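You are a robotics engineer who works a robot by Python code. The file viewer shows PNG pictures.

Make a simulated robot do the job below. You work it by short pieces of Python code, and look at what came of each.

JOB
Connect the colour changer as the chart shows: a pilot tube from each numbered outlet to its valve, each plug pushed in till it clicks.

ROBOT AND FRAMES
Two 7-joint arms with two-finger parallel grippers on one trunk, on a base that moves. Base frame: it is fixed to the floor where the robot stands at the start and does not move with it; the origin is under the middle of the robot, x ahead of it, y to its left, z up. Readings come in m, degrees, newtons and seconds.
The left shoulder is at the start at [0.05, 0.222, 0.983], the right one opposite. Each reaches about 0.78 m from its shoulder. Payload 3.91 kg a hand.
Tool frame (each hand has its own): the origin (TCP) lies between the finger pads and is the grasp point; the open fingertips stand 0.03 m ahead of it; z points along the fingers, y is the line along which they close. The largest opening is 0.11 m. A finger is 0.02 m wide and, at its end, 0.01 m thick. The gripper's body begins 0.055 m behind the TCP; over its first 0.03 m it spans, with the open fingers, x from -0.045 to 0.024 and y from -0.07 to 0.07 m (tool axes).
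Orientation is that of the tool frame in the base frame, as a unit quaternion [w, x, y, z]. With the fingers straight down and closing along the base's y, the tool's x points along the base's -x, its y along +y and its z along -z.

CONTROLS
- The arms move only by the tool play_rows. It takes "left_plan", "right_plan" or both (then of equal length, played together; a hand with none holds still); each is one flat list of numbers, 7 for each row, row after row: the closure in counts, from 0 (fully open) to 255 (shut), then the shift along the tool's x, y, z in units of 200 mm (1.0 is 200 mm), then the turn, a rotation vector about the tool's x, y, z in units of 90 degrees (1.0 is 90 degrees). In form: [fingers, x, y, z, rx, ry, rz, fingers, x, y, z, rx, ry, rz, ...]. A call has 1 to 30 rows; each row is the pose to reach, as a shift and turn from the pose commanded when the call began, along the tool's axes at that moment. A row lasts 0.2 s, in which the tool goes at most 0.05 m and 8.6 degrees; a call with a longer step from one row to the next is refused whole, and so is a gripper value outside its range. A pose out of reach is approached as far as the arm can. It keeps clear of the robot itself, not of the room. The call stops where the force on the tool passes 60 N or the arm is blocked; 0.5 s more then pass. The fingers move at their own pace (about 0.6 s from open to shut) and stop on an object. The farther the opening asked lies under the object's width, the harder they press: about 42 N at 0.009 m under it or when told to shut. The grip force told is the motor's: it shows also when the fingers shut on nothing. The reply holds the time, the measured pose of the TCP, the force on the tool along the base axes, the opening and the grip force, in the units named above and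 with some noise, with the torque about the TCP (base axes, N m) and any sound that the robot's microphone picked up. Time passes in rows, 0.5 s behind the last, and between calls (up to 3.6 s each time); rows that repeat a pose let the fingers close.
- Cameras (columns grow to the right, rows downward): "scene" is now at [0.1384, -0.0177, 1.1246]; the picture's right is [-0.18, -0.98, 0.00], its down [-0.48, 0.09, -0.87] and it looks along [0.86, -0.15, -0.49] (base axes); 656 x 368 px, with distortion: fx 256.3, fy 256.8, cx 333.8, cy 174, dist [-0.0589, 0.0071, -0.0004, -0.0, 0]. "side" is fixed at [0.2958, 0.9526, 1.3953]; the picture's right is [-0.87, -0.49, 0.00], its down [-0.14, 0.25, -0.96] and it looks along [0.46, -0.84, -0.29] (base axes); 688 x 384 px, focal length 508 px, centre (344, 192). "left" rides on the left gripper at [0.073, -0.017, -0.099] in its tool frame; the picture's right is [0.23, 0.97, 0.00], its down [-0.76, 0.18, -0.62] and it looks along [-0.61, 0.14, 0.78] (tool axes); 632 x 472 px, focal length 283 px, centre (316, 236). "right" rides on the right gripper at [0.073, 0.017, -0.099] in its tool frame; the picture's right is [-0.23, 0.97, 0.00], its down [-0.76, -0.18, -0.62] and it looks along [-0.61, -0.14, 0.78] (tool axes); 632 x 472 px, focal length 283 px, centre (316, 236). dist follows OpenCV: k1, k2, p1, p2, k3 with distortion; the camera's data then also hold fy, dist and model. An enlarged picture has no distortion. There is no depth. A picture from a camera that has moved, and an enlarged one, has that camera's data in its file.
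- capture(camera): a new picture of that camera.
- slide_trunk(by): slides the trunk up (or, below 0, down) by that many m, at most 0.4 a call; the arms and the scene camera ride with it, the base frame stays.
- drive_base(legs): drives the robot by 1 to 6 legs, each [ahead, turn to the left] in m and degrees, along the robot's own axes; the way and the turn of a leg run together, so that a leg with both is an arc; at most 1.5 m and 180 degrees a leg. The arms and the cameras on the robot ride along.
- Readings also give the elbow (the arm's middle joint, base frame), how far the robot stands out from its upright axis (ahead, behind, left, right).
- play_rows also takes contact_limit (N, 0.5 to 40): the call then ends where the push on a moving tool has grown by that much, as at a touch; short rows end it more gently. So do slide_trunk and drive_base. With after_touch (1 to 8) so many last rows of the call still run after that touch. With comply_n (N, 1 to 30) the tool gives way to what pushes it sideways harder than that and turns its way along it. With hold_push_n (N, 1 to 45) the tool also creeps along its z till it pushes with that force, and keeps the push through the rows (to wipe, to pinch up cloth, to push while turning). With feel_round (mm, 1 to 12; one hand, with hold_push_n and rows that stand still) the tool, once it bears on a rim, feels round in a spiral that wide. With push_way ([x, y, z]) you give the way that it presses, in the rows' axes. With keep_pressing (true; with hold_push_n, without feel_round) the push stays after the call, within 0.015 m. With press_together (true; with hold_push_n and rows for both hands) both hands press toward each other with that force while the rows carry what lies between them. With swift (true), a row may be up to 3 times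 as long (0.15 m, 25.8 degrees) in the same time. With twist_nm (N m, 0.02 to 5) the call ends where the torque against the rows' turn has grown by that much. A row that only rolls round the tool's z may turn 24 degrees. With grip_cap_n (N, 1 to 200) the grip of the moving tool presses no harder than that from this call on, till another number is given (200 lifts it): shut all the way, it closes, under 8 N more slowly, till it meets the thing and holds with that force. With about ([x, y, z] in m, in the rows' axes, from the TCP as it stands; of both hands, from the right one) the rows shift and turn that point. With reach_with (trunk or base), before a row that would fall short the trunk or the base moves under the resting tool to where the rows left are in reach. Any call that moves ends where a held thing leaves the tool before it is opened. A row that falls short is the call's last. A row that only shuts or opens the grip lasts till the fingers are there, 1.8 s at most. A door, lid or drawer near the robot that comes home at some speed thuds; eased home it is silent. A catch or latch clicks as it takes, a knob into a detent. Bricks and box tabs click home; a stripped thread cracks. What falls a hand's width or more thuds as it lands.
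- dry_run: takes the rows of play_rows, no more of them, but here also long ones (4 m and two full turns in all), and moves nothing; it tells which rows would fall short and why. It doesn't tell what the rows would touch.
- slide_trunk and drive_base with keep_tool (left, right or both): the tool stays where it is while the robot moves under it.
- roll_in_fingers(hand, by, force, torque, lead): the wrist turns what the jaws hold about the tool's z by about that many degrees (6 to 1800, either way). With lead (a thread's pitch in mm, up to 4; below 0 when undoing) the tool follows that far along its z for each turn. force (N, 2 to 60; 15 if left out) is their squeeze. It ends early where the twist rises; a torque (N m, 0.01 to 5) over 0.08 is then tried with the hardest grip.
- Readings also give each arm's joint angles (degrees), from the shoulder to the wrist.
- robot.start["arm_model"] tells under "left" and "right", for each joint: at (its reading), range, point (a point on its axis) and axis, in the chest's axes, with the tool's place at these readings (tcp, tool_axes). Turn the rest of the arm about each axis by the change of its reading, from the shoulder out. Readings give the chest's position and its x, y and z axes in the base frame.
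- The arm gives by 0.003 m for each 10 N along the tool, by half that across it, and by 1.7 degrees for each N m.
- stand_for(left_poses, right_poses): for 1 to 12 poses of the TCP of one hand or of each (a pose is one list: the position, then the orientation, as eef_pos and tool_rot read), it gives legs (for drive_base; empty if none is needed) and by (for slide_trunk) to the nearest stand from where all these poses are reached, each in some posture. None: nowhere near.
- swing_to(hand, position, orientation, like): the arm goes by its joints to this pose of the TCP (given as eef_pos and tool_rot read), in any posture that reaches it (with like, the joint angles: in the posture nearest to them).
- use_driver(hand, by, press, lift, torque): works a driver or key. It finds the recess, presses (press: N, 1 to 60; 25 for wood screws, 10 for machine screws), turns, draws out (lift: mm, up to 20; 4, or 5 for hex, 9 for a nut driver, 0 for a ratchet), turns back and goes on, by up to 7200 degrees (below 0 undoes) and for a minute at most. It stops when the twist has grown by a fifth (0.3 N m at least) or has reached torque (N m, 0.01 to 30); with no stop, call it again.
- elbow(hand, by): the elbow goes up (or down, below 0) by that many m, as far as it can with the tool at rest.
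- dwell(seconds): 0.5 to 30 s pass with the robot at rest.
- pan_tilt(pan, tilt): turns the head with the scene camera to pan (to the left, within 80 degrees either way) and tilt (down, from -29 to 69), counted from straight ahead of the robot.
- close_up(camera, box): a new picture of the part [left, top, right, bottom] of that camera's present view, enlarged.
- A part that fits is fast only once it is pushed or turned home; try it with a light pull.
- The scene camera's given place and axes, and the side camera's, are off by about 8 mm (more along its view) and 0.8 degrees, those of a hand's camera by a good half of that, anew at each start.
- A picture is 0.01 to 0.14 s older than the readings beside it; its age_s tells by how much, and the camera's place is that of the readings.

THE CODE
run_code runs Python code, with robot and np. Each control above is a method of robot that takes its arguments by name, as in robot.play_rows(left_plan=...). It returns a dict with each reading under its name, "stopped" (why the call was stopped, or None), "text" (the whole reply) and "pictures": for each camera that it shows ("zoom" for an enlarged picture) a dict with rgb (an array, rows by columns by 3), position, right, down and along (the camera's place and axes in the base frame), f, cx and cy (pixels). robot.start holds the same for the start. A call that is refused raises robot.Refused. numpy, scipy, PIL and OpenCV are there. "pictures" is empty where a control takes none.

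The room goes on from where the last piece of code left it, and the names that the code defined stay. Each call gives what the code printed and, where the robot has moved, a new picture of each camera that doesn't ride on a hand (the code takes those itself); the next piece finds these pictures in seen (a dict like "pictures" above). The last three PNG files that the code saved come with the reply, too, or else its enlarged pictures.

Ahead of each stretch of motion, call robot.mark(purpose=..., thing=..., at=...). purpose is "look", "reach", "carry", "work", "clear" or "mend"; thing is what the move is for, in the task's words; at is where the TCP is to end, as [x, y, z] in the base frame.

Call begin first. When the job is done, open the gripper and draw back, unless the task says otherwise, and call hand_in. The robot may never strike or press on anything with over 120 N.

Request:
begin()

```text
The code runs in /workdir/runs/start0.
t: 0.0
left_eef_pos: [0.2958, 0.1726, 1.0567]
left_tool_rot: [-0.001, 0.0, 1.0, 0.0]
left_wrist_force: [0.2, 0.6, 0.0]
left_ft_torque: [-0.01, 0.02, 0.01]
left_finger_gap: 0.1099
left_grasp_force: 0.2
left_joint angles: [131.4, 46.4, -83.0, 111.4, 132.7, -111.1, 75.3]
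left_elbow: [0.213, 0.4243, 1.1305]
right_eef_pos: [0.393, -0.0886, 1.0275]
right_tool_rot: [0.001, 0.0, 1.0, 0.0]
right_wrist_force: [1.1, -0.3, -0.6]
right_ft_torque: [-0.01, -0.01, 0.02]
right_finger_gap: 0.1098
right_grasp_force: 0.1
right_joint angles: [112.7, 25.7, -74.5, 91.8, -66.9, 113.4, -106.2]
right_elbow: [0.3054, -0.3336, 1.0955]
trunk travel left (down, up): [-0.225, 0.257]
robot x, y, heading: [0.0017, 0.0011, 0.3]
stands out: [0.439, 0.293, 0.486, 0.401]
chest position: [0.0, 0.0011, 0.9828]
chest axes: [[1.0, 0.0, 0.0], [0.0, 1.0, 0.0], [0.0, 0.0, 1.0]]
head pan, tilt: [-10.2, 29.0]
at 0 s; pictures: scene, side
```

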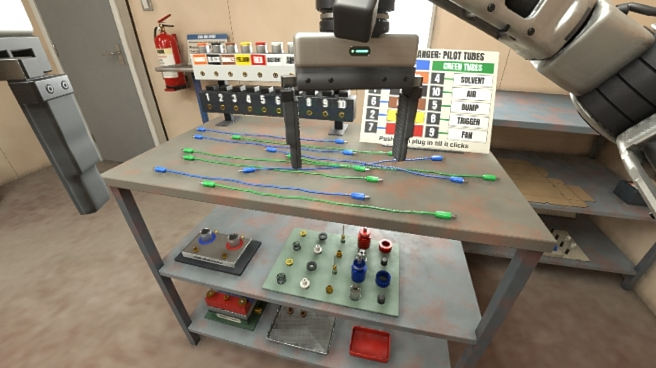

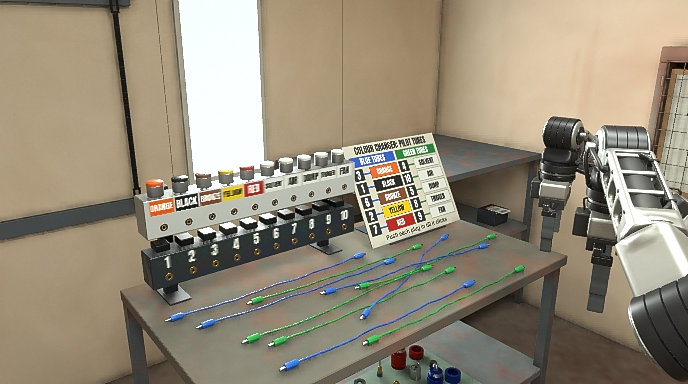

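```python
import numpy as np, cv2, json
from PIL import Image
print(robot.start.keys())
for k,v in robot.start.items():
    if k not in('pictures','text'): print(k,v)
for c,p in robot.start['pictures'].items():
    print(c,{k:v for k,v in p.items() if k!='rgb'})
def save(p,n):
    Image.fromarray(p['rgb'] if isinstance(p,dict) else p).save(n)
r=robot.close_up(camera='side',box=[335,125,470,255]); print(r['text']); save(r['pictures']['zoom'],'a.png')
r=robot.close_up(camera='side',box=[125,135,365,315]); save(r['pictures']['zoom'],'b.png')
r=robot.close_up(camera='side',box=[150,220,540,384]); save(r['pictures']['zoom'],'c.png')
print({k:v for k,v in r['pictures']['zoom'].items() if k!='rgb'}, r['pictures']['zoom']['rgb'].shape)
```

```text
dict_keys(['stopped', 'text', 't', 'left_eef_pos', 'left_tool_rot', 'left_wrist_force', 'left_ft_torque', 'left_finger_gap', 'left_grasp_force', 'left_joint angles', 'left_elbow', 'right_eef_pos', 'right_tool_rot', 'right_wrist_force', 'right_ft_torque', 'right_finger_gap', 'right_grasp_force', 'right_joint angles', 'right_elbow', 'trunk travel left (down, up)', 'robot x, y, heading', 'stands out', 'chest position', 'chest axes', 'head pan, tilt', 'pictures', 'arm_model'])
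stopped None
t 0.0
left_eef_pos [0.2958, 0.1726, 1.0567]
left_tool_rot [-0.001, 0.0, 1.0, 0.0]
left_wrist_force [0.2, 0.6, 0.0]
left_ft_torque [-0.01, 0.02, 0.01]
left_finger_gap 0.1099
left_grasp_force 0.2
left_joint angles [131.4, 46.4, -83.0, 111.4, 132.7, -111.1, 75.3]
left_elbow [0.213, 0.4243, 1.1305]
right_eef_pos [0.393, -0.0886, 1.0275]
right_tool_rot [0.001, 0.0, 1.0, 0.0]
right_wrist_force [1.1, -0.3, -0.6]
right_ft_torque [-0.01, -0.01, 0.02]
right_finger_gap 0.1098
right_grasp_force 0.1
right_joint angles [112.7, 25.7, -74.5, 91.8, -66.9, 113.4, -106.2]
right_elbow [0.3054, -0.3336, 1.0955]
trunk travel left (down, up) [-0.225, 0.257]
robot x, y, heading [0.0017, 0.0011, 0.3]
stands out [0.439, 0.293, 0.486, 0.401]
chest position [0.0, 0.0011, 0.9828]
chest axes [[1.0, 0.0, 0.0], [0.0, 1.0, 0.0], [0.0, 0.0, 1.0]]
head pan, tilt [-10.2, 29.0]
arm_model {'left': {'at': [131.39, 46.39, -83.02, 111.45, 132.68, -111.13, 75.29], 'range': [[-66.0, 170.0], [-23.0, 147.0], [-147.0, 147.0], [2.0, 144.0], [-164.0, 164.0], [-115.0, 115.0], [-172.0, 172.0]], 'point': [[0.05, 0.1578, 0.0], [0.05, 0.2222, 0.0], [0.0962, 0.2869, 0.0407], [0.2132, 0.424, 0.147], [0.2481, 0.3494, 0.1929], [0.2947, 0.1727, 0.2635], [0.2946, 0.1727, 0.2085]], 'axis': [[0.0, -1.0, 0.0], [-0.6612, 0.0, 0.7503], [-0.5175, -0.724, -0.456], [0.7223, -0.0838, -0.6865], [-0.2379, 0.902, -0.3604], [-0.967, -0.2546, 0.0011], [0.0011, 0.0001, 1.0]], 'slides': [False, False, False, False, False, False, False], 'tcp': [0.2945, 0.1727, 0.0735], 'tool_axes': [[-1.0, -0.0007, 0.0011], [-0.0007, 1.0, -0.0001], [-0.0011, -0.0001, -1.0]]}, 'right': {'at': [112.69, 25.74, -74.45, 91.77, -66.89, 113.44, -106.24], 'range': [[-66.0, 170.0], [-23.0, 147.0], [-147.0, 147.0], [2.0, 144.0], [-164.0, 164.0], [-115.0, 115.0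], [-172.0, 172.0]], 'point': [[0.05, -0.1578, 0.0], [0.05, -0.2222, 0.0], [0.1242, -0.261, 0.031], [0.303, -0.3341, 0.1116], [0.3434, -0.2611, 0.1554], [0.3937, -0.0886, 0.2333], [0.3937, -0.0886, 0.1783]], 'axis': [[0.0, -1.0, 0.0], [0.3858, 0.0, -0.9226], [0.8311, -0.4342, 0.3475], [-0.479, -0.2414, 0.8439], [0.2567, 0.8809, 0.3977], [-0.9601, 0.2798, 0.0001], [-0.0001, 0.0, -1.0]], 'slides': [False, False, False, False, False, False, False], 'tcp': [0.3937, -0.0886, 0.0433], 'tool_axes': [[-1.0, 0.0, 0.0001], [0.0, 1.0, 0.0], [-0.0001, 0.0, -1.0]]}}
scene {'position': array([ 0.1384, -0.0177,  1.1246]), 'right': array([-0.177 , -0.9842,  0.    ]), 'down': array([-0.4775,  0.0858, -0.8745]), 'along': array([ 0.8607, -0.1547, -0.4851]), 'f': 256.3, 'cx': 333.8, 'cy': 174.0, 'fy': 256.8, 'dist': array([-0.0589,  0.0071, -0.0004, -0.    ,  0.    ]), 'model': 'radial', 'age_s': 0.014}
right {'position': array([ 0.3206, -0.0717,  1.1254]), 'right': array([ 2.270e-01,  9.738e-01, -2.000e-04]), 'down': array([ 0.762 , -0.1775,  0.6228]), 'along': array([ 0.6065, -0.1416, -0.7823]), 'f': 283.4, 'cx': 316.0, 'cy': 236.0, 'age_s': 0.048}
left {'position': array([0.2221, 0.1552, 1.1566]), 'right': array([-2.282e-01,  9.736e-01,  1.000e-04]), 'down': array([0.7623, 0.1787, 0.6221]), 'along': array([ 0.6057,  0.142 , -0.7829]), 'f': 283.4, 'cx': 316.0, 'cy': 236.0, 'age_s': 0.017}
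side {'position': array([0.2958, 0.9526, 1.3953]), 'right': array([-0.874 , -0.4859,  0.    ]), 'down': array([-0.1415,  0.2545, -0.9567]), 'along': array([ 0.4649, -0.8361, -0.2912]), 'f': 508.1, 'cx': 344.0, 'cy': 192.0, 'age_s': 0.093}
2.95 times; it has an f, cx and cy of its own
{'position': array([0.2958, 0.9526, 1.3953]), 'right': array([-0.874 , -0.4859,  0.    ]), 'down': array([-0.1415,  0.2545, -0.9567]), 'along': array([ 0.4649, -0.8361, -0.2912]), 'f': 896.3, 'cx': 342.2, 'cy': 45.3, 'age_s': 0.093} (384, 688, 3)
at 0 s; pictures: a.png, b.png, c.png
```

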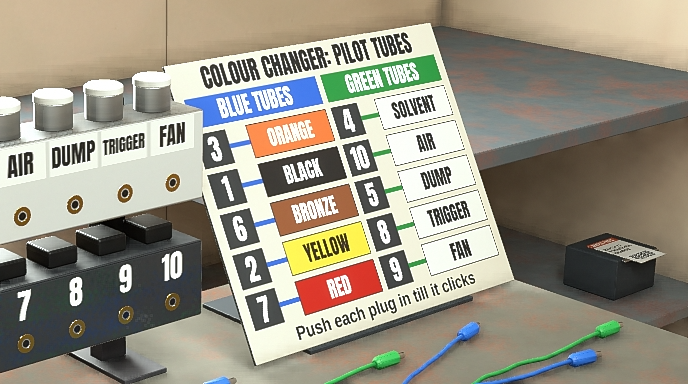

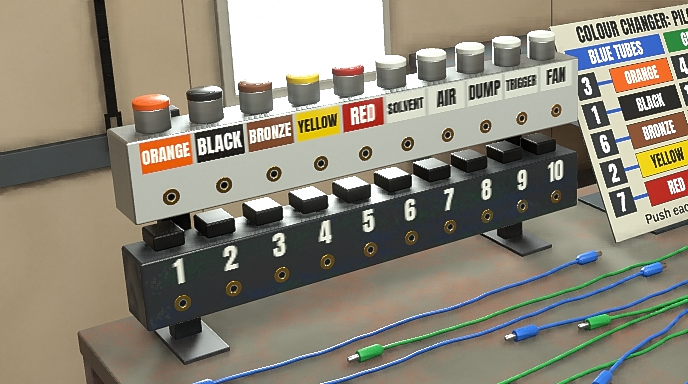

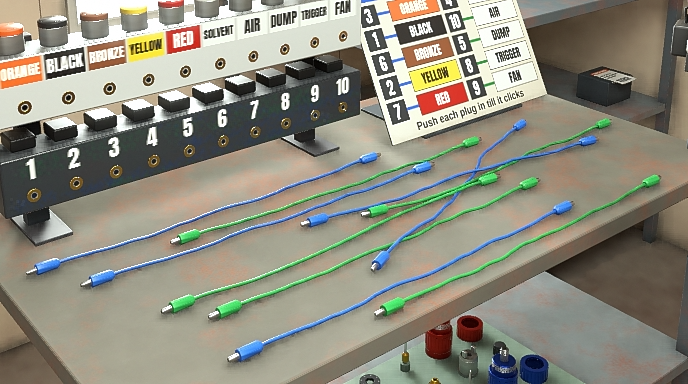

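```python
save(robot.start['pictures']['left'],'a.png'); save(robot.start['pictures']['right'],'b.png')
r=robot.close_up(camera='scene',box=[130,20,510,233]); save(r['pictures']['zoom'],'c.png')
print(robot.start['text'])
```

```text
t: 0.0
left_eef_pos: [0.2958, 0.1726, 1.0567]
left_tool_rot: [-0.001, 0.0, 1.0, 0.0]
left_wrist_force: [0.2, 0.6, 0.0]
left_ft_torque: [-0.01, 0.02, 0.01]
left_finger_gap: 0.1099
left_grasp_force: 0.2
left_joint angles: [131.4, 46.4, -83.0, 111.4, 132.7, -111.1, 75.3]
left_elbow: [0.213, 0.4243, 1.1305]
right_eef_pos: [0.393, -0.0886, 1.0275]
right_tool_rot: [0.001, 0.0, 1.0, 0.0]
right_wrist_force: [1.1, -0.3, -0.6]
right_ft_torque: [-0.01, -0.01, 0.02]
right_finger_gap: 0.1098
right_grasp_force: 0.1
right_joint angles: [112.7, 25.7, -74.5, 91.8, -66.9, 113.4, -106.2]
right_elbow: [0.3054, -0.3336, 1.0955]
trunk travel left (down, up): [-0.225, 0.257]
robot x, y, heading: [0.0017, 0.0011, 0.3]
stands out: [0.439, 0.293, 0.486, 0.401]
chest position: [0.0, 0.0011, 0.9828]
chest axes: [[1.0, 0.0, 0.0], [0.0, 1.0, 0.0], [0.0, 0.0, 1.0]]
head pan, tilt: [-10.2, 29.0]
at 0 s; pictures: a.png, b.png, c.png
```

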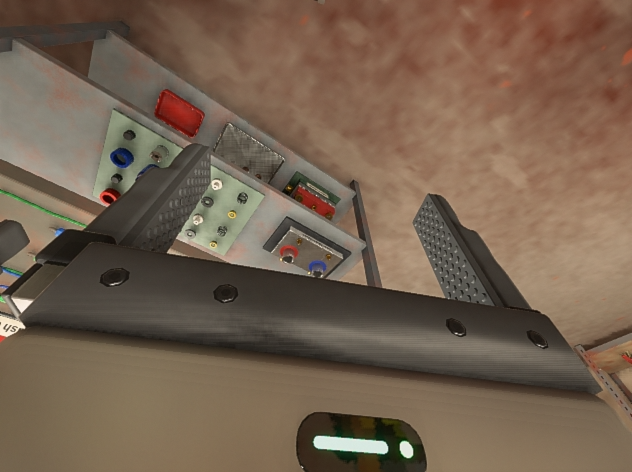

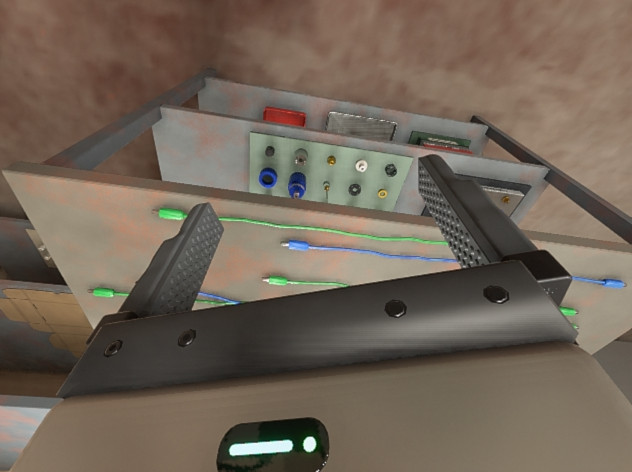

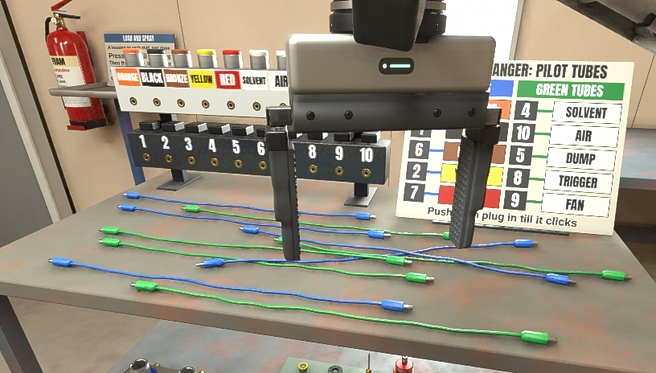

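```python
from scipy.spatial.transform import Rotation as Rot
def ray(p,u,v):
    x=(u-p['cx'])/p['f']; y=(v-p['cy'])/p.get('fy',p['f'])
    if 'dist' in p:
        K=np.array([[p['f'],0,p['cx']],[0,p.get('fy',p['f']),p['cy']],[0,0,1.]])
        x,y=cv2.undistortPoints(np.array([[[u,v]]],float),K,np.array(p['dist'],float))[0,0]
    d=p['right']*x+p['down']*y+p['along']
    return np.array(p['position']),d/np.linalg.norm(d)
def proj(p,P):
    P=np.atleast_2d(P)-p['position']
    x=P@p['right']/(P@p['along']); y=P@p['down']/(P@p['along'])
    if 'dist' in p:
        k1,k2,p1,p2,k3=p['dist']; r2=x*x+y*y; s=1+k1*r2+k2*r2*r2
        x,y=x*s+2*p1*x*y+p2*(r2+2*x*x), y*s+p1*(r2+2*y*y)+2*p2*x*y
    return np.stack([p['cx']+p['f']*x,p['cy']+p.get('fy',p['f'])*y],-1)
def tri(rays):
    A=np.zeros((3,3));b=np.zeros(3)
    for o,d in rays:
        M=np.eye(3)-np.outer(d,d);A+=M;b+=M@o
    P=np.linalg.solve(A,b)
    return P,[np.linalg.norm(np.cross(P-o,d)) for o,d in rays]
def onz(p,u,v,z):
    o,d=ray(p,u,v); return o+d*(z-o[2])/d[2]
def zoom(cam,box): return robot.close_up(camera=cam,box=[int(b) for b in box])['pictures']['zoom']
Z={}
Z['s1']=zoom('scene',[185,38,295,128]); Z['s2']=zoom('scene',[260,60,370,140])
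Z['d1']=zoom('side',[135,190,255,310]); Z['d2']=zoom('side',[250,160,365,260])
save(np.vstack([Z['s1']['rgb'],Z['s2']['rgb']]) if Z['s1']['rgb'].shape[1]==Z['s2']['rgb'].shape[1] else Z['s1'],'a.png')
save(Z['d1'],'b.png'); save(Z['d2'],'c.png')
for k in Z: print(k,Z[k]['rgb'].shape,Z[k]['f'],Z[k]['cx'],Z[k]['cy'],Z[k]['along'])
```

```text
s1 (373, 656, 3) 1010.9 708.7 554.6 [ 0.8607 -0.1547 -0.4851]
s2 (373, 656, 3) 1171.0 415.7 528.2 [ 0.8607 -0.1547 -0.4851]
d1 (384, 688, 3) 1625.9 820.8 6.4 [ 0.4649 -0.8361 -0.2912]
d2 (384, 688, 3) 1951.1 484.2 122.9 [ 0.4649 -0.8361 -0.2912]
at 0 s; pictures: a.png, b.png, c.png
```

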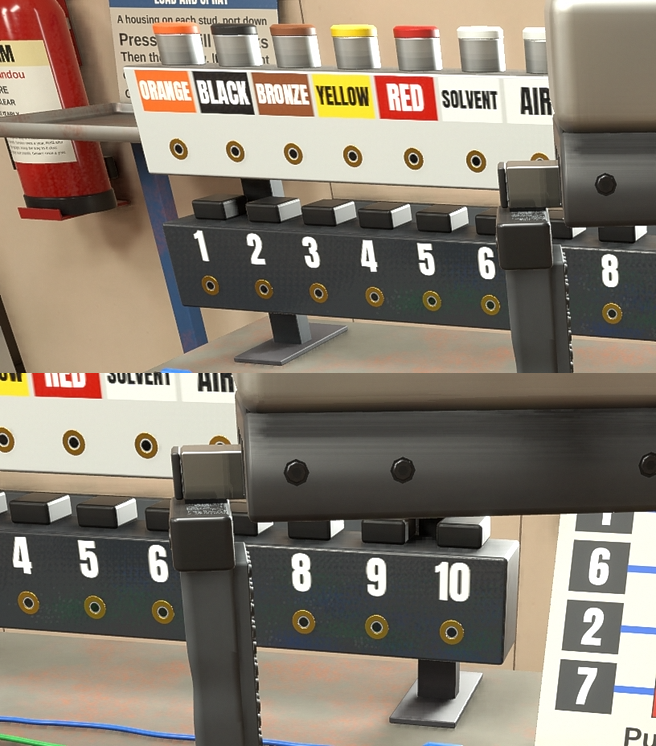

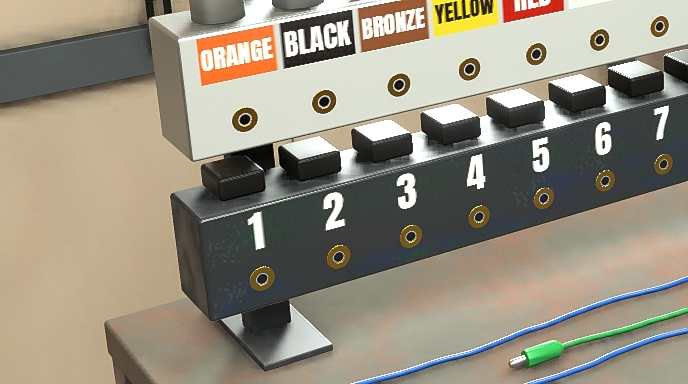

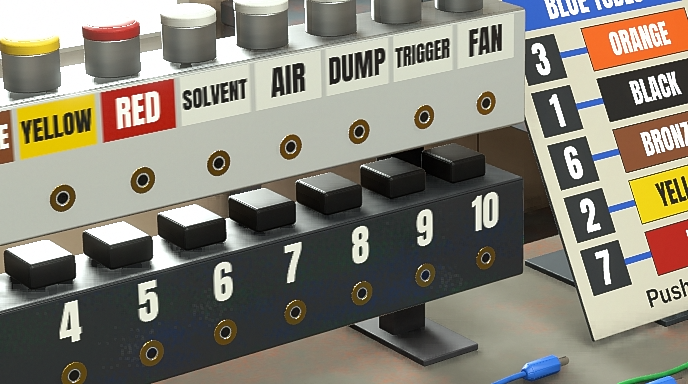

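```python
s1L={1:(210,286),2:(263.5,289),3:(318,293),4:(374,297),5:(431.5,301),6:(490,305),8:(612,313)}
s1U={1:(178.5,149),2:(235,151.5),3:(293,154),4:(352,156),5:(413.5,158.5),6:(476,161)}
s2L={4:(28.5,602-373),5:(94,607-373),6:(162,612-373),8:(303,622-373),9:(376.5,627-373),10:(451.5,632-373)}
d1L={1:(262,278.5),2:(338,257),3:(410.5,236),4:(479,216.5),5:(543.5,198),6:(605,180.5),7:(663,164)}
d1U={1:(244.5,119.5),2:(324,102),3:(398.5,85),4:(469,69),5:(536,54),6:(599,40),7:(659,26)}
d2L={4:(74,375),5:(151.5,353),6:(225.5,332),7:(295,312),8:(361.5,293),9:(425,275),10:(485,258)}
d2U={4:(62,197.5),5:(142,180),6:(218,163),7:(290,147),8:(358,131.5),9:(423.5,117),10:(485.5,103)}
np.set_printoptions(precision=4,suppress=True,linewidth=160)
for i in range(1,11):
    rs=[]
    if i in s1L: rs.append(ray(Z['s1'],*s1L[i]))
    elif i in s2L: rs.append(ray(Z['s2'],*s2L[i]))
    if i in d1L: rs.append(ray(Z['d1'],*d1L[i]))
    elif i in d2L: rs.append(ray(Z['d2'],*d2L[i]))
    if len(rs)==2: print('L',i,*tri(rs))
for i in range(1,7):
    print('U',i,*tri([ray(Z['s1'],*s1U[i]),ray(Z['d1'],*d1U[i])]))
Z['s3']=zoom('scene',[145,115,305,205]); Z['s4']=zoom('scene',[325,130,505,230])
save(np.vstack([Z['s3']['rgb'],Z['s4']['rgb']]),'a.png')
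Z['d3']=zoom('side',[160,275,350,380]); Z['d4']=zoom('side',[340,225,540,350])
save(Z['d3'],'b.png'); save(Z['d4'],'c.png')
print(Z['s3']['rgb'].shape)
```

```text
L 1 [1.114  0.2615 0.8962] [np.float64(0.0010595846456179917), np.float64(0.0010595846456178924)]
L 2 [1.0933 0.2119 0.8964] [np.float64(0.0009298817095924928), np.float64(0.0009298817095923295)]
L 3 [1.0721 0.1623 0.8965] [np.float64(0.0014303714717386405), np.float64(0.0014303714717390735)]
L 4 [1.051  0.1126 0.8964] [np.float64(0.0017346502659644587), np.float64(0.0017346502659644602)]
L 5 [1.0306 0.0629 0.8962] [np.float64(0.0020007437047335065), np.float64(0.002000743704733701)]
L 6 [1.0096 0.0134 0.8962] [np.float64(0.0022312193862979637), np.float64(0.0022312193862979923)]
L 8 [ 0.9687 -0.0862  0.8959] [np.float64(0.0024675509459547934), np.float64(0.0024675509459546)]
L 9 [ 0.948  -0.1358  0.8955] [np.float64(0.0028899523054987356), np.float64(0.0028899523054989134)]
L 10 [ 0.9279 -0.1857  0.8951] [np.float64(0.0029610675418101895), np.float64(0.0029610675418105877)]
U 1 [1.1148 0.2608 1.0112] [np.float64(0.0010434574321513666), np.float64(0.0010434574321515743)]
U 2 [1.0935 0.2112 1.011 ] [np.float64(0.0012762575771530949), np.float64(0.0012762575771530428)]
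U 3 [1.0728 0.1616 1.0109] [np.float64(0.0016450489013161659), np.float64(0.0016450489013164976)]
U 4 [1.0518 0.1122 1.0111] [np.float64(0.0018196319574765784), np.float64(0.001819631957476764)]
U 5 [1.0311 0.0622 1.0109] [np.float64(0.0020033340431628095), np.float64(0.002003334043162281)]
U 6 [1.0106 0.0125 1.0107] [np.float64(0.002132709361650757), np.float64(0.0021327093616509397)]
(373, 656, 3)
at 0 s; pictures: a.png, b.png, c.png
```

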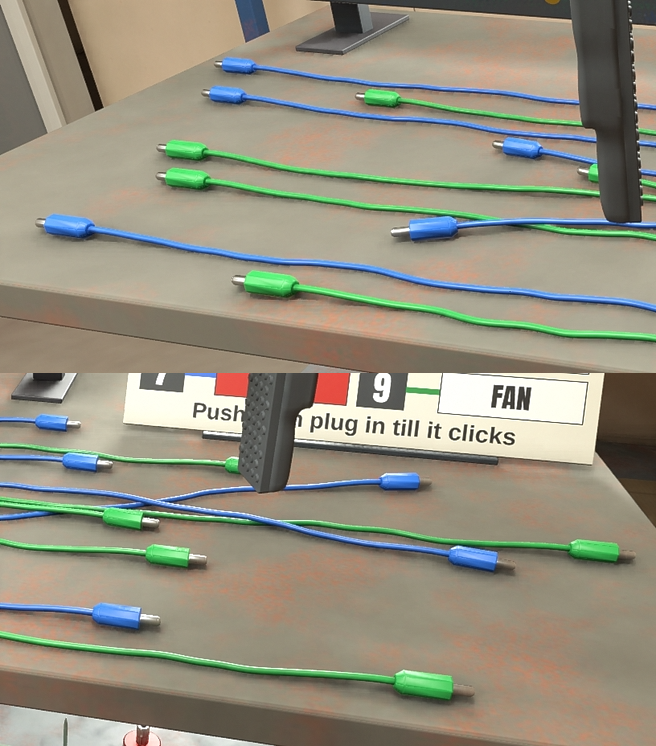

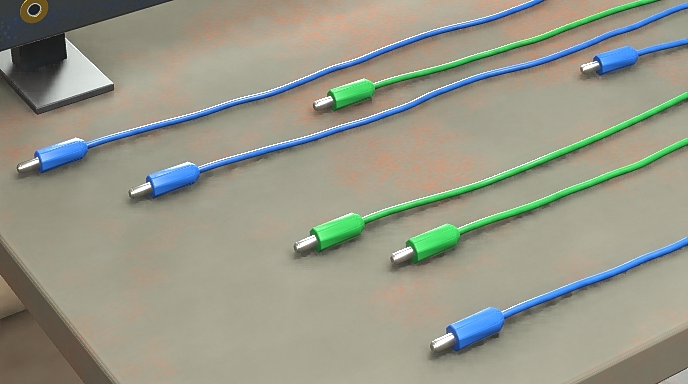

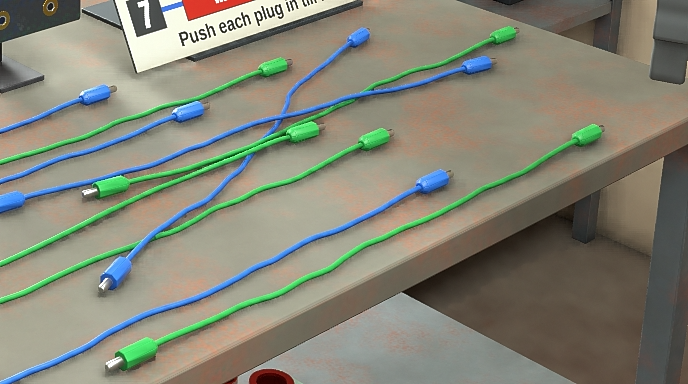

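```python
# (tip end, body rear) in scene and side
pl={
 'B1L':(('s3',(216,64),(255,67)),('d3',(18,168),(88,145))),
 'B2L':(('s3',(202,93),(246,97)),('d3',(129,193),(200,170))),
 'G1L':(('s3',(356,96),(399,100)),('d3',(314,106),(376,86))),
 'G2L':(('s3',(157,147),(208,152)),('d3',(295,248),(365,220))),
 'G3L':(('s3',(157,176),(210,181)),('d3',(391,260),(460,231))),
 'B5L':(('s3',(36,222),(94,229)),('d3',(431,348),(505,315))),
 'B3L':(('s3',(493,144),(543,151)),('d3',(581,70),(639,53))),
 'B4L':(('s3',(391,233),(459,225)),('d4',(100,293),(128,260))),
 'G5L':(('s3',(233,280),(300,288)),('d4',(106,367),(159,342))),
 'B1R':(('s4',(81,424-373),(34,421-373)),('d4',(116,88),(79,100))),
 'B2R':(('s4',(113,464-373),(61,460-373)),('d4',(210,106),(171,117))),
 'G2R':(('s4',(159,523-373),(102,516-373)),('d4',(325,128),(285,136))),
 'G3R':(('s4',(207,560-373),(145,552-373)),('d4',(394,132),(358,144))),
 'B5R':(('s4',(160,621-373),(92,611-373)),('d4',(453,174),(415,187))),
 'G5R':(('s4',(474,691-373),(393,680-373)),('d4',(605,128),(571,140))),
 'B4R':(('s4',(431,483-373),(378,481-373)),('d4',(369,30),(348,44))),
 'B3R':(('s4',(515,565-373),(447,553-373)),('d4',(497,61),(460,68))),
 'G4R':(('s4',(635,555-373),(567,547-373)),('d4',(520,31),(488,39))),
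}
PL={}
for k,(a,b) in pl.items():
    t,e=tri([ray(Z[a[0]],*a[1]),ray(Z[b[0]],*b[1])]); r_,e2=tri([ray(Z[a[0]],*a[2]),ray(Z[b[0]],*b[2])])
    PL[k]=(t,r_); d=t-r_
    print(k,t,r_,round(np.linalg.norm(d),4),round(np.degrees(np.arctan2(d[1],d[0])),1),round(e[0],4))
S0=robot.start['pictures']
print(tri([ray(S0['scene'],101,176),ray(S0['side'],0,0)]))
for uv in [(101,176),(556,241),(207,122),(300,203),(490,140)]: print(uv,onz(S0['scene'],*uv,0.805))
for uv in [(121,291),(567,256),(330,381)]: print(uv,onz(S0['side'],*uv,0.805))
```

```text
B1L [1.0781 0.3154 0.828 ] [1.0608 0.2781 0.8288] 0.041 65.1 0.0006
B2L [1.0015 0.3049 0.8285] [0.9843 0.2664 0.8284] 0.0421 66.0 0.0009
G1L [0.9732 0.1782 0.8284] [0.9541 0.1414 0.8296] 0.0415 62.6 0.0014
G2L [0.8844 0.3018 0.8294] [0.8683 0.2625 0.8295] 0.0425 67.7 0.0005
G3L [0.8331 0.2854 0.8288] [0.8162 0.2464 0.8296] 0.0425 66.6 0.0008
B5L [0.7706 0.3357 0.8296] [0.7537 0.2961 0.8297] 0.0431 66.9 0.0002
B3L [0.8531 0.0611 0.8285] [0.8317 0.0244 0.8292] 0.0425 59.8 0.0021
B4L [0.7213 0.1154 0.8278] [0.7204 0.0738 0.8311] 0.0418 88.7 0.001
G5L [0.676  0.1946 0.8298] [0.6583 0.1546 0.8308] 0.0437 66.1 0.0016
B1R [ 0.8644 -0.1931  0.8276] [ 0.881  -0.1543  0.8272] 0.0422 -113.1 0.0026
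B2R [ 0.7762 -0.1988  0.8278] [ 0.7956 -0.161   0.8271] 0.0425 -117.1 0.0023
G2R [ 0.6742 -0.2052  0.8278] [ 0.6959 -0.1701  0.8277] 0.0412 -121.7 0.0023
G3R [ 0.6195 -0.2207  0.8291] [ 0.6383 -0.1847  0.8285] 0.0406 -117.7 0.0034
B5R [ 0.5561 -0.1692  0.8296] [ 0.5756 -0.1336  0.8288] 0.0406 -118.8 0.003
G5R [ 0.4667 -0.3107  0.8301] [ 0.4869 -0.2773  0.8275] 0.0391 -121.2 0.0041
B4R [ 0.711  -0.4367  0.8249] [ 0.7186 -0.396   0.8249] 0.0414 -100.6 0.0053
B3R [ 0.5824 -0.4171  0.8271] [ 0.608  -0.3854  0.8258] 0.0408 -128.9 0.0042
G4R [ 0.5818 -0.5055  0.826 ] [ 0.6044 -0.4733  0.8237] 0.0394 -125.0 0.0043
(array([0.768 , 0.5491, 1.1366]), [np.float64(0.31934917513840666), np.float64(0.31934917513840644)])
(101, 176) [0.8037 0.4915 0.805 ]
(556, 241) [ 0.389  -0.4705  0.805 ]
(207, 122) [1.2361 0.3204 0.805 ]
(300, 203) [ 0.5926 -0.0259  0.805 ]
(490, 140) [ 0.8485 -0.6974  0.805 ]
(121, 291) [1.3104 0.2441 0.805 ]
(567, 256) [ 0.3868 -0.506   0.805 ]
(330, 381) [0.6939 0.2884 0.805 ]
at 0 s; pictures: none, as the robot has not moved
```

```python
import time
TH=np.radians(-22.6)
def setframe(th):
    global TH,N,Lf,UP
    TH=th; N=np.array([np.cos(th),np.sin(th),0]); Lf=np.array([-np.sin(th),np.cos(th),0]); UP=np.array([0,0,1.])
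setframe(TH)
def W(a,b,z): return a*N+b*Lf+z*UP
def AB(P): P=np.asarray(P); return np.stack([P@N,P@Lf,P@UP],-1)
def ortho(pics,z=0.824,ar=(0.48,1.02),br=(-0.32,0.80),res=0.001,grid=0.1):
    a=np.arange(ar[1],ar[0],-res); b=np.arange(br[1],br[0],-res)
    A,B=np.meshgrid(a,b,indexing='ij')
    P=A[...,None]*N+B[...,None]*Lf+z*UP
    out=np.zeros(A.shape+(3,),np.uint8)
    for p in pics:
        uv=proj(p,P.reshape(-1,3)).reshape(A.shape+(2,)).astype(np.float32)
        h,w=p['rgb'].shape[:2]
        ok=(uv[...,0]>1)&(uv[...,0]<w-2)&(uv[...,1]>1)&(uv[...,1]<h-2)&(((P-p['position'])@p['along'])>0.02)
        im=cv2.remap(p['rgb'],uv[...,0]-0.5,uv[...,1]-0.5,cv2.INTER_LINEAR)
        out[ok]=im[ok]
    if grid:
        for g in np.arange(np.ceil(ar[0]/grid)*grid,ar[1],grid):
            y=int(round((ar[1]-g)/res)); cv2.line(out,(0,y),(8,y),(255,255,0),1); cv2.putText(out,'%.2f'%g,(10,y+4),0,0.4,(255,255,0),1)
            for g2 in np.arange(np.ceil(br[0]/grid)*grid,br[1],grid):
                cv2.drawMarker(out,(int(round((br[1]-g2)/res)),y),(255,255,0),0,5,1)
        for g in np.arange(np.ceil(br[0]/grid)*grid,br[1],grid):
            x=int(round((br[1]-g)/res)); cv2.putText(out,'%.2f'%g,(x-15,12),0,0.4,(255,255,0),1)
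    return out
Z['dall']=zoom('side',[110,200,580,384]); Z['d5']=zoom('side',[300,245,450,335])
save(ortho([Z['dall'],Z['d3'],Z['d4'],Z['d5']]),'a.png')
Z['r1']=zoom('right',[262,215,342,275]); save(Z['r1'],'b.png')
Z['g']=zoom('side',[510,100,688,330]); Z['l1']=zoom('left',[200,0,440,120]); 
save(np.vstack([Z['g']['rgb'],Z['d5']['rgb']]),'c.png')
```

```text
at 0 s; pictures: a.png, b.png, c.png
```

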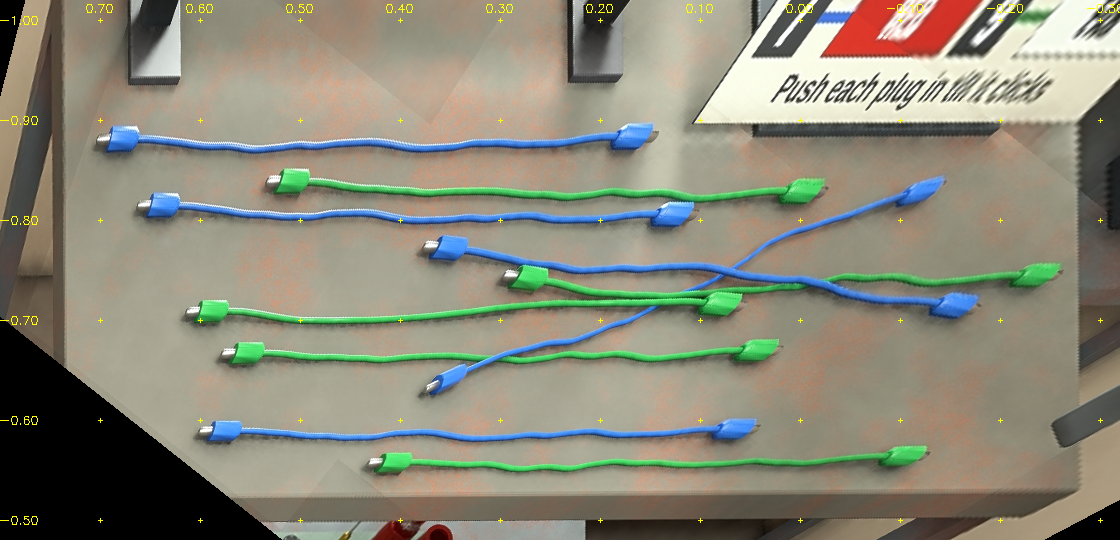

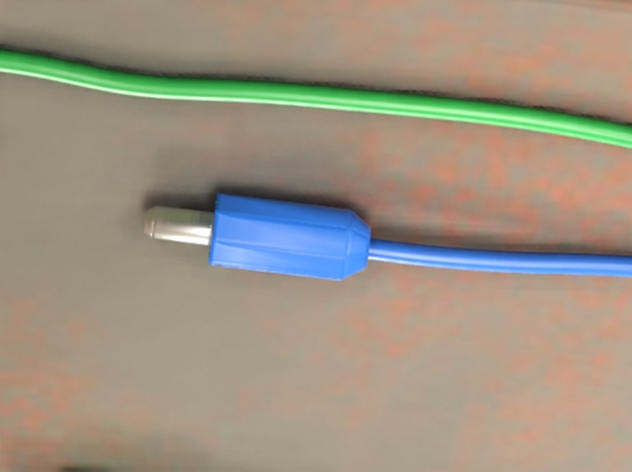

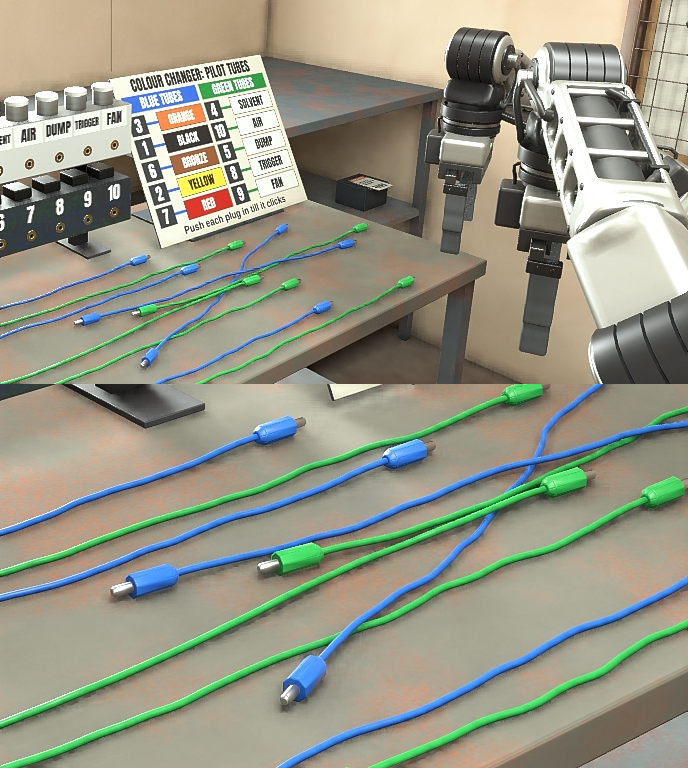

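```python
Z['g']=zoom('side',[520,110,620,260]); Z['g2']=zoom('side',[560,215,640,320])
Z['g3']=zoom('scene',[270,0,440,175]); Z['g4']=zoom('scene',[0,30,130,220])
def up(im,s): return cv2.resize(im,None,fx=s,fy=s,interpolation=cv2.INTER_CUBIC)
def drawtool(p,pos,q,pts,s=1):
    im=up(p['rgb'],s).copy(); R=Rot.from_quat(np.roll(q,-1))
    for t in pts:
        uv=proj(p,np.array(pos)+R.apply(t))[0]*s
        cv2.drawMarker(im,tuple(int(round(x)) for x in uv),(255,0,0),0,7,1)
    return im
st=robot.start
pts=[(0,0,0),(0.01,0.055,0.03),(-0.01,0.055,0.03),(0.01,-0.055,0.03),(-0.01,-0.055,0.03),(0.024,0.07,-0.055),(-0.045,0.07,-0.055),(0.024,-0.07,-0.055),(-0.045,-0.07,-0.055),(0.073,0.017,-0.099),(0,0,-0.19)]
a=drawtool(Z['g'],st['right_eef_pos'],st['right_tool_rot'],pts,2)[:,350:1050]
b=up(Z['g2']['rgb'],2)[:,400:1000]
save(np.hstack([a,b]),'a.png')
a=drawtool(Z['g3'],st['right_eef_pos'],st['right_tool_rot'],pts,2)[:,250:1100]
b=up(Z['g4']['rgb'],2)[:,400:950]
save(np.hstack([a,b]),'b.png')
save(Z['l1'],'c.png')
```

```text
at 0 s; pictures: a.png, b.png, c.png
```

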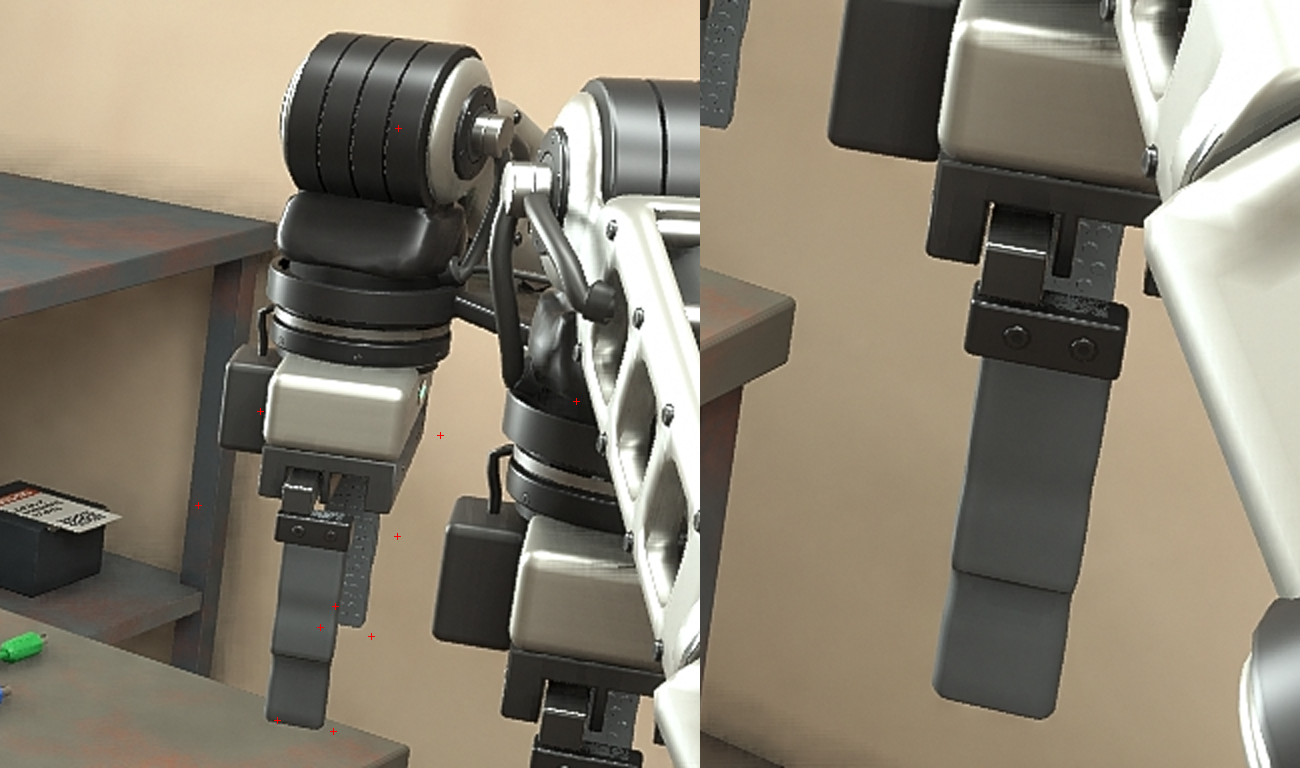

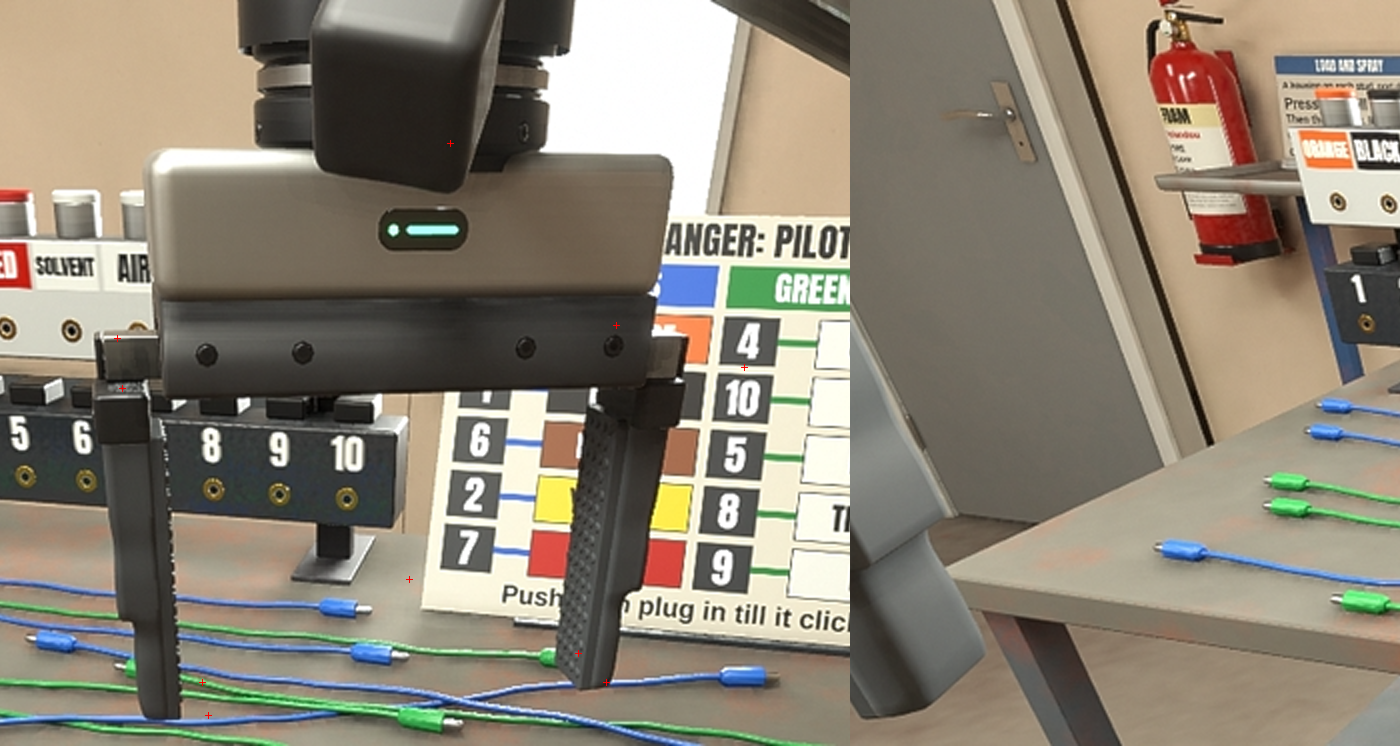

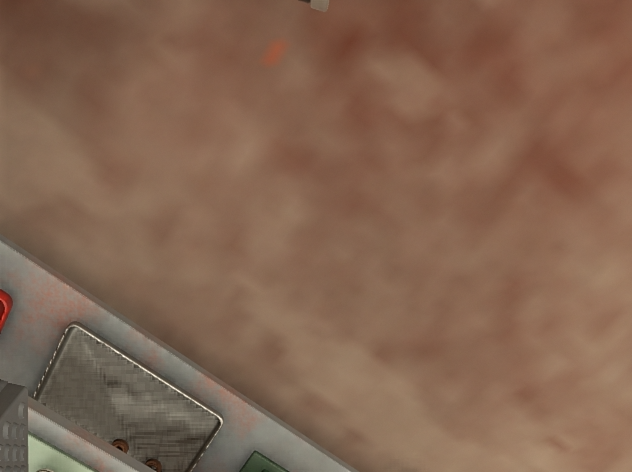

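```python
AM=robot.start['arm_model']
def rodr(ax,t):
    K=np.array([[0,-ax[2],ax[1]],[ax[2],0,-ax[0]],[-ax[1],ax[0],0]]); return np.eye(3)+np.sin(t)*K+(1-np.cos(t))*K@K
MD={h:dict(at=np.array(m['at']),rg=np.array(m['range']),pt=np.array(m['point']),ax=np.array(m['axis'])/np.linalg.norm(m['axis'],axis=1)[:,None],tcp=np.array(m['tcp']),R=np.array(m['tool_axes']).T) for h,m in AM.items()}
def fk(h,q):
    m=MD[h]; R=np.eye(3); t=np.zeros(3); P=[];A=[]
    for i in range(7):
        P.append(R@m['pt'][i]+t); A.append(R@m['ax'][i])
        Ri=rodr(m['ax'][i],np.radians(q[i]-m['at'][i])); ti=m['pt'][i]-Ri@m['pt'][i]
        t=R@ti+t; R=R@Ri
    return R@m['tcp']+t,R@m['R'],np.array(P),np.array(A)
def ik(h,p,R,q0,it=60,center=0.0):
    m=MD[h]; q=np.array(q0,float); lo,hi=m['rg'][:,0],m['rg'][:,1]
    for k in range(it):
        pp,RR,P,A=fk(h,q)
        e=np.r_[p-pp,0.25*Rot.from_matrix(R@RR.T).as_rotvec()]
        if np.linalg.norm(e)<2e-4 and (center==0 or k>25): return q,True
        J=np.vstack([np.cross(A,pp-P).T,0.25*A.T])
        Ji=J.T@np.linalg.inv(J@J.T+4e-4*np.eye(6))
        dq=Ji@e
        if center and k<25:
            u=(q-(lo+hi)/2)/((hi-lo)/2); g=-center*u**7
            dq+=(np.eye(7)-np.linalg.pinv(J)@J)@g
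        s=np.abs(dq).max()
        if s>0.4: dq*=0.4/s
        q=np.clip(q+np.degrees(dq),lo,hi)
    return q,False
def margin(h,q): rg=MD[h]['rg']; return np.minimum(q-rg[:,0],rg[:,1]-q).min()
def toolR(psi,phi,roll=0):
    # psi: heading of the plug's tip relative to N (deg, left positive); phi: tool below horizontal
    a=TH+np.radians(psi); h=np.array([np.cos(a),np.sin(a),0]); f=np.radians(phi)
    z=np.cos(f)*h-np.sin(f)*UP; x=np.sin(f)*h+np.cos(f)*UP
    R=np.stack([x,np.cross(z,x),z],1)
    return rodr(h,np.radians(roll))@R
def tochest(stand,p,R):
    a,b,yaw,z=stand; C=rodr(UP,TH+np.radians(yaw)); return C.T@(p-W(a,b,z)),C.T@R
rng=np.random.default_rng(0)
def best(h,stand,G,psi,phi,n=6):
    R=toolR(psi,phi); p=W(*G)-0.025*R[:,2]; p,R=tochest(stand,p,R); res=[]
    for k in range(n):
        q0=np.array([60,30,-40,80,0,0,0.])+rng.normal(size=7)*[30,15,30,10,90,50,90]
        q,ok=ik(h,p,R,np.clip(q0,MD[h]['rg'][:,0],MD[h]['rg'][:,1]),center=0.5)
        if ok: res.append((margin(h,q),q))
    res.sort(key=lambda r:-r[0]); return res
t0=time.time()
for h,stand in [('right',(0.24,0.62,0,1.15)),('left',(0.24,0.2,0,1.15))]:
    for G,psi in [((0.91,0.669,0.896),0),((0.91,0.43,0.896),0),((0.91,0.185,0.896),0),((0.91,0.669,1.011),0),((0.91,0.185,1.011),0),((0.874,0.68,0.828),60),((0.8,0.64,0.828),90),((0.55,0.41,0.828),90),((0.73,0.28,0.828),90),((0.58,0.58,0.828),90),((0.87,0.18,0.828),-60),((0.7,-0.1,0.828),-90),((0.6,0.1,0.828),-110),((0.75,0.2,0.828),-110)]:
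        r=best(h,stand,G,psi,45)
        print(h,G,psi,[(round(m),list(np.round(q).astype(int))) for m,q in r[:1]].__str__().replace('np.int64',''))
print(time.time()-t0)
print(robot.dry_run.__doc__, robot.stand_for.__doc__)
```

```text
right (0.91, 0.669, 0.896) 0 [(17, [(78), (-6), (-91), (48), (39), (-60), (-111)])]
right (0.91, 0.43, 0.896) 0 [(50, [(82), (34), (-97), (78), (45), (-50), (-116)])]
right (0.91, 0.185, 0.896) 0 [(48, [(82), (54), (-99), (61), (-97), (31), (14)])]
right (0.91, 0.669, 1.011) 0 [(19, [(89), (-4), (-84), (53), (46), (-70), (-117)])]
right (0.91, 0.185, 1.011) 0 [(59, [(83), (56), (-75), (65), (-105), (52), (11)])]
right (0.874, 0.68, 0.828) 60 [(29, [(70), (6), (-87), (45), (-80), (36), (-35)])]
right (0.8, 0.64, 0.828) 90 [(37, [(64), (14), (-71), (51), (-75), (61), (-69)])]
right (0.55, 0.41, 0.828) 90 [(27, [(22), (79), (-51), (117), (114), (-49), (102)])]
right (0.73, 0.28, 0.828) 90 [(34, [(60), (55), (-73), (52), (-53), (81), (-104)])]
right (0.58, 0.58, 0.828) 90 [(26, [(33), (47), (-58), (118), (79), (-56), (141)])]
right (0.87, 0.18, 0.828) -60 [(46, [(74), (36), (-96), (55), (40), (-69), (-83)])]
right (0.7, -0.1, 0.828) -90 [(39, [(50), (24), (47), (41), (124), (59), (50)])]
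right (0.6, 0.1, 0.828) -110 [(18, [(26), (-5), (36), (94), (-62), (-93), (-119)])]
right (0.75, 0.2, 0.828) -110 [(18, [(81), (30), (-111), (53), (-113), (97), (137)])]
left (0.91, 0.669, 0.896) 0 [(53, [(79), (54), (-93), (55), (-89), (32), (1)])]
left (0.91, 0.43, 0.896) 0 [(50, [(79), (39), (-93), (78), (46), (-48), (-122)])]
left (0.91, 0.185, 0.896) 0 [(24, [(78), (1), (-90), (57), (38), (-61), (-111)])]
left (0.91, 0.669, 1.011) 0 [(57, [(91), (57), (-89), (59), (-92), (47), (3)])]
left (0.91, 0.185, 1.011) 0 [(26, [(94), (3), (-94), (61), (55), (-67), (-113)])]
left (0.874, 0.68, 0.828) 60 [(47, [(65), (36), (-74), (49), (28), (-68), (-94)])]
left (0.8, 0.64, 0.828) 90 [(29, [(80), (32), (-109), (53), (-124), (86), (122)])]
left (0.55, 0.41, 0.828) 90 [(16, [(92), (16), (-128), (114), (83), (-99), (10)])]
left (0.73, 0.28, 0.828) 90 [(9, [(79), (-12), (-114), (45), (75), (-106), (-31)])]
left (0.58, 0.58, 0.828) 90 [(13, [(3), (-10), (8), (118), (-57), (-102), (-120)])]
left (0.87, 0.18, 0.828) -60 [(37, [(70), (14), (-87), (52), (-80), (36), (-35)])]
left (0.7, -0.1, 0.828) -90 []
left (0.6, 0.1, 0.828) -110 [(43, [(68), (20), (-94), (91), (-75), (46), (-54)])]
left (0.75, 0.2, 0.828) -110 [(40, [(71), (17), (-88), (51), (-56), (69), (-89)])]
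4.076896667480469
None None
at 0 s; pictures: none, as the robot has not moved
```

```python
robot.mark(purpose='look',thing='floor and base before driving to the colour changer',at=list(robot.start['right_eef_pos']))
r=robot.pan_tilt(pan=30,tilt=69); print(r['text'])
p=robot.capture(camera='scene')['pictures']['scene']; Z['down']=p
im=up(p['rgb'],2).copy()
for x in np.arange(-0.1,0.6,0.1):
    for y in np.arange(-0.4,0.9,0.1):
        uv=proj(p,[x,y,0.0])[0]*2
        if np.abs(uv).max()<2000: cv2.drawMarker(im,tuple(int(v) for v in uv),(255,255,0) if abs(y)>0.01 and abs(x)>0.01 else (255,0,0),0,7,1)
save(im,'a.png')
```

```text
t: 1.4
left_eef_pos: [0.2958, 0.1726, 1.0567]
left_tool_rot: [-0.001, 0.0, 1.0, 0.0]
left_wrist_force: [-0.2, -0.1, 0.0]
left_ft_torque: [0.0, 0.0, 0.01]
left_finger_gap: 0.1099
left_grasp_force: 0.1
left_joint angles: [131.4, 46.4, -83.0, 111.4, 132.7, -111.1, 75.3]
left_elbow: [0.213, 0.4243, 1.1305]
right_eef_pos: [0.393, -0.0886, 1.0275]
right_tool_rot: [0.001, 0.0, 1.0, 0.0]
right_wrist_force: [0.5, 0.7, -1.0]
right_ft_torque: [0.01, 0.06, -0.02]
right_finger_gap: 0.1098
right_grasp_force: 0.1
right_joint angles: [112.7, 25.7, -74.5, 91.8, -66.9, 113.4, -106.2]
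right_elbow: [0.3054, -0.3336, 1.0955]
trunk travel left (down, up): [-0.225, 0.257]
robot x, y, heading: [0.0017, 0.0011, 0.3]
stands out: [0.439, 0.293, 0.486, 0.401]
chest position: [0.0, 0.0011, 0.9828]
chest axes: [[1.0, 0.0, 0.0], [0.0, 1.0, 0.0], [0.0, 0.0, 1.0]]
head pan, tilt: [23.4, 62.1]
cut short: leg 1
at 1 s; pictures: scene, side, a.png
```

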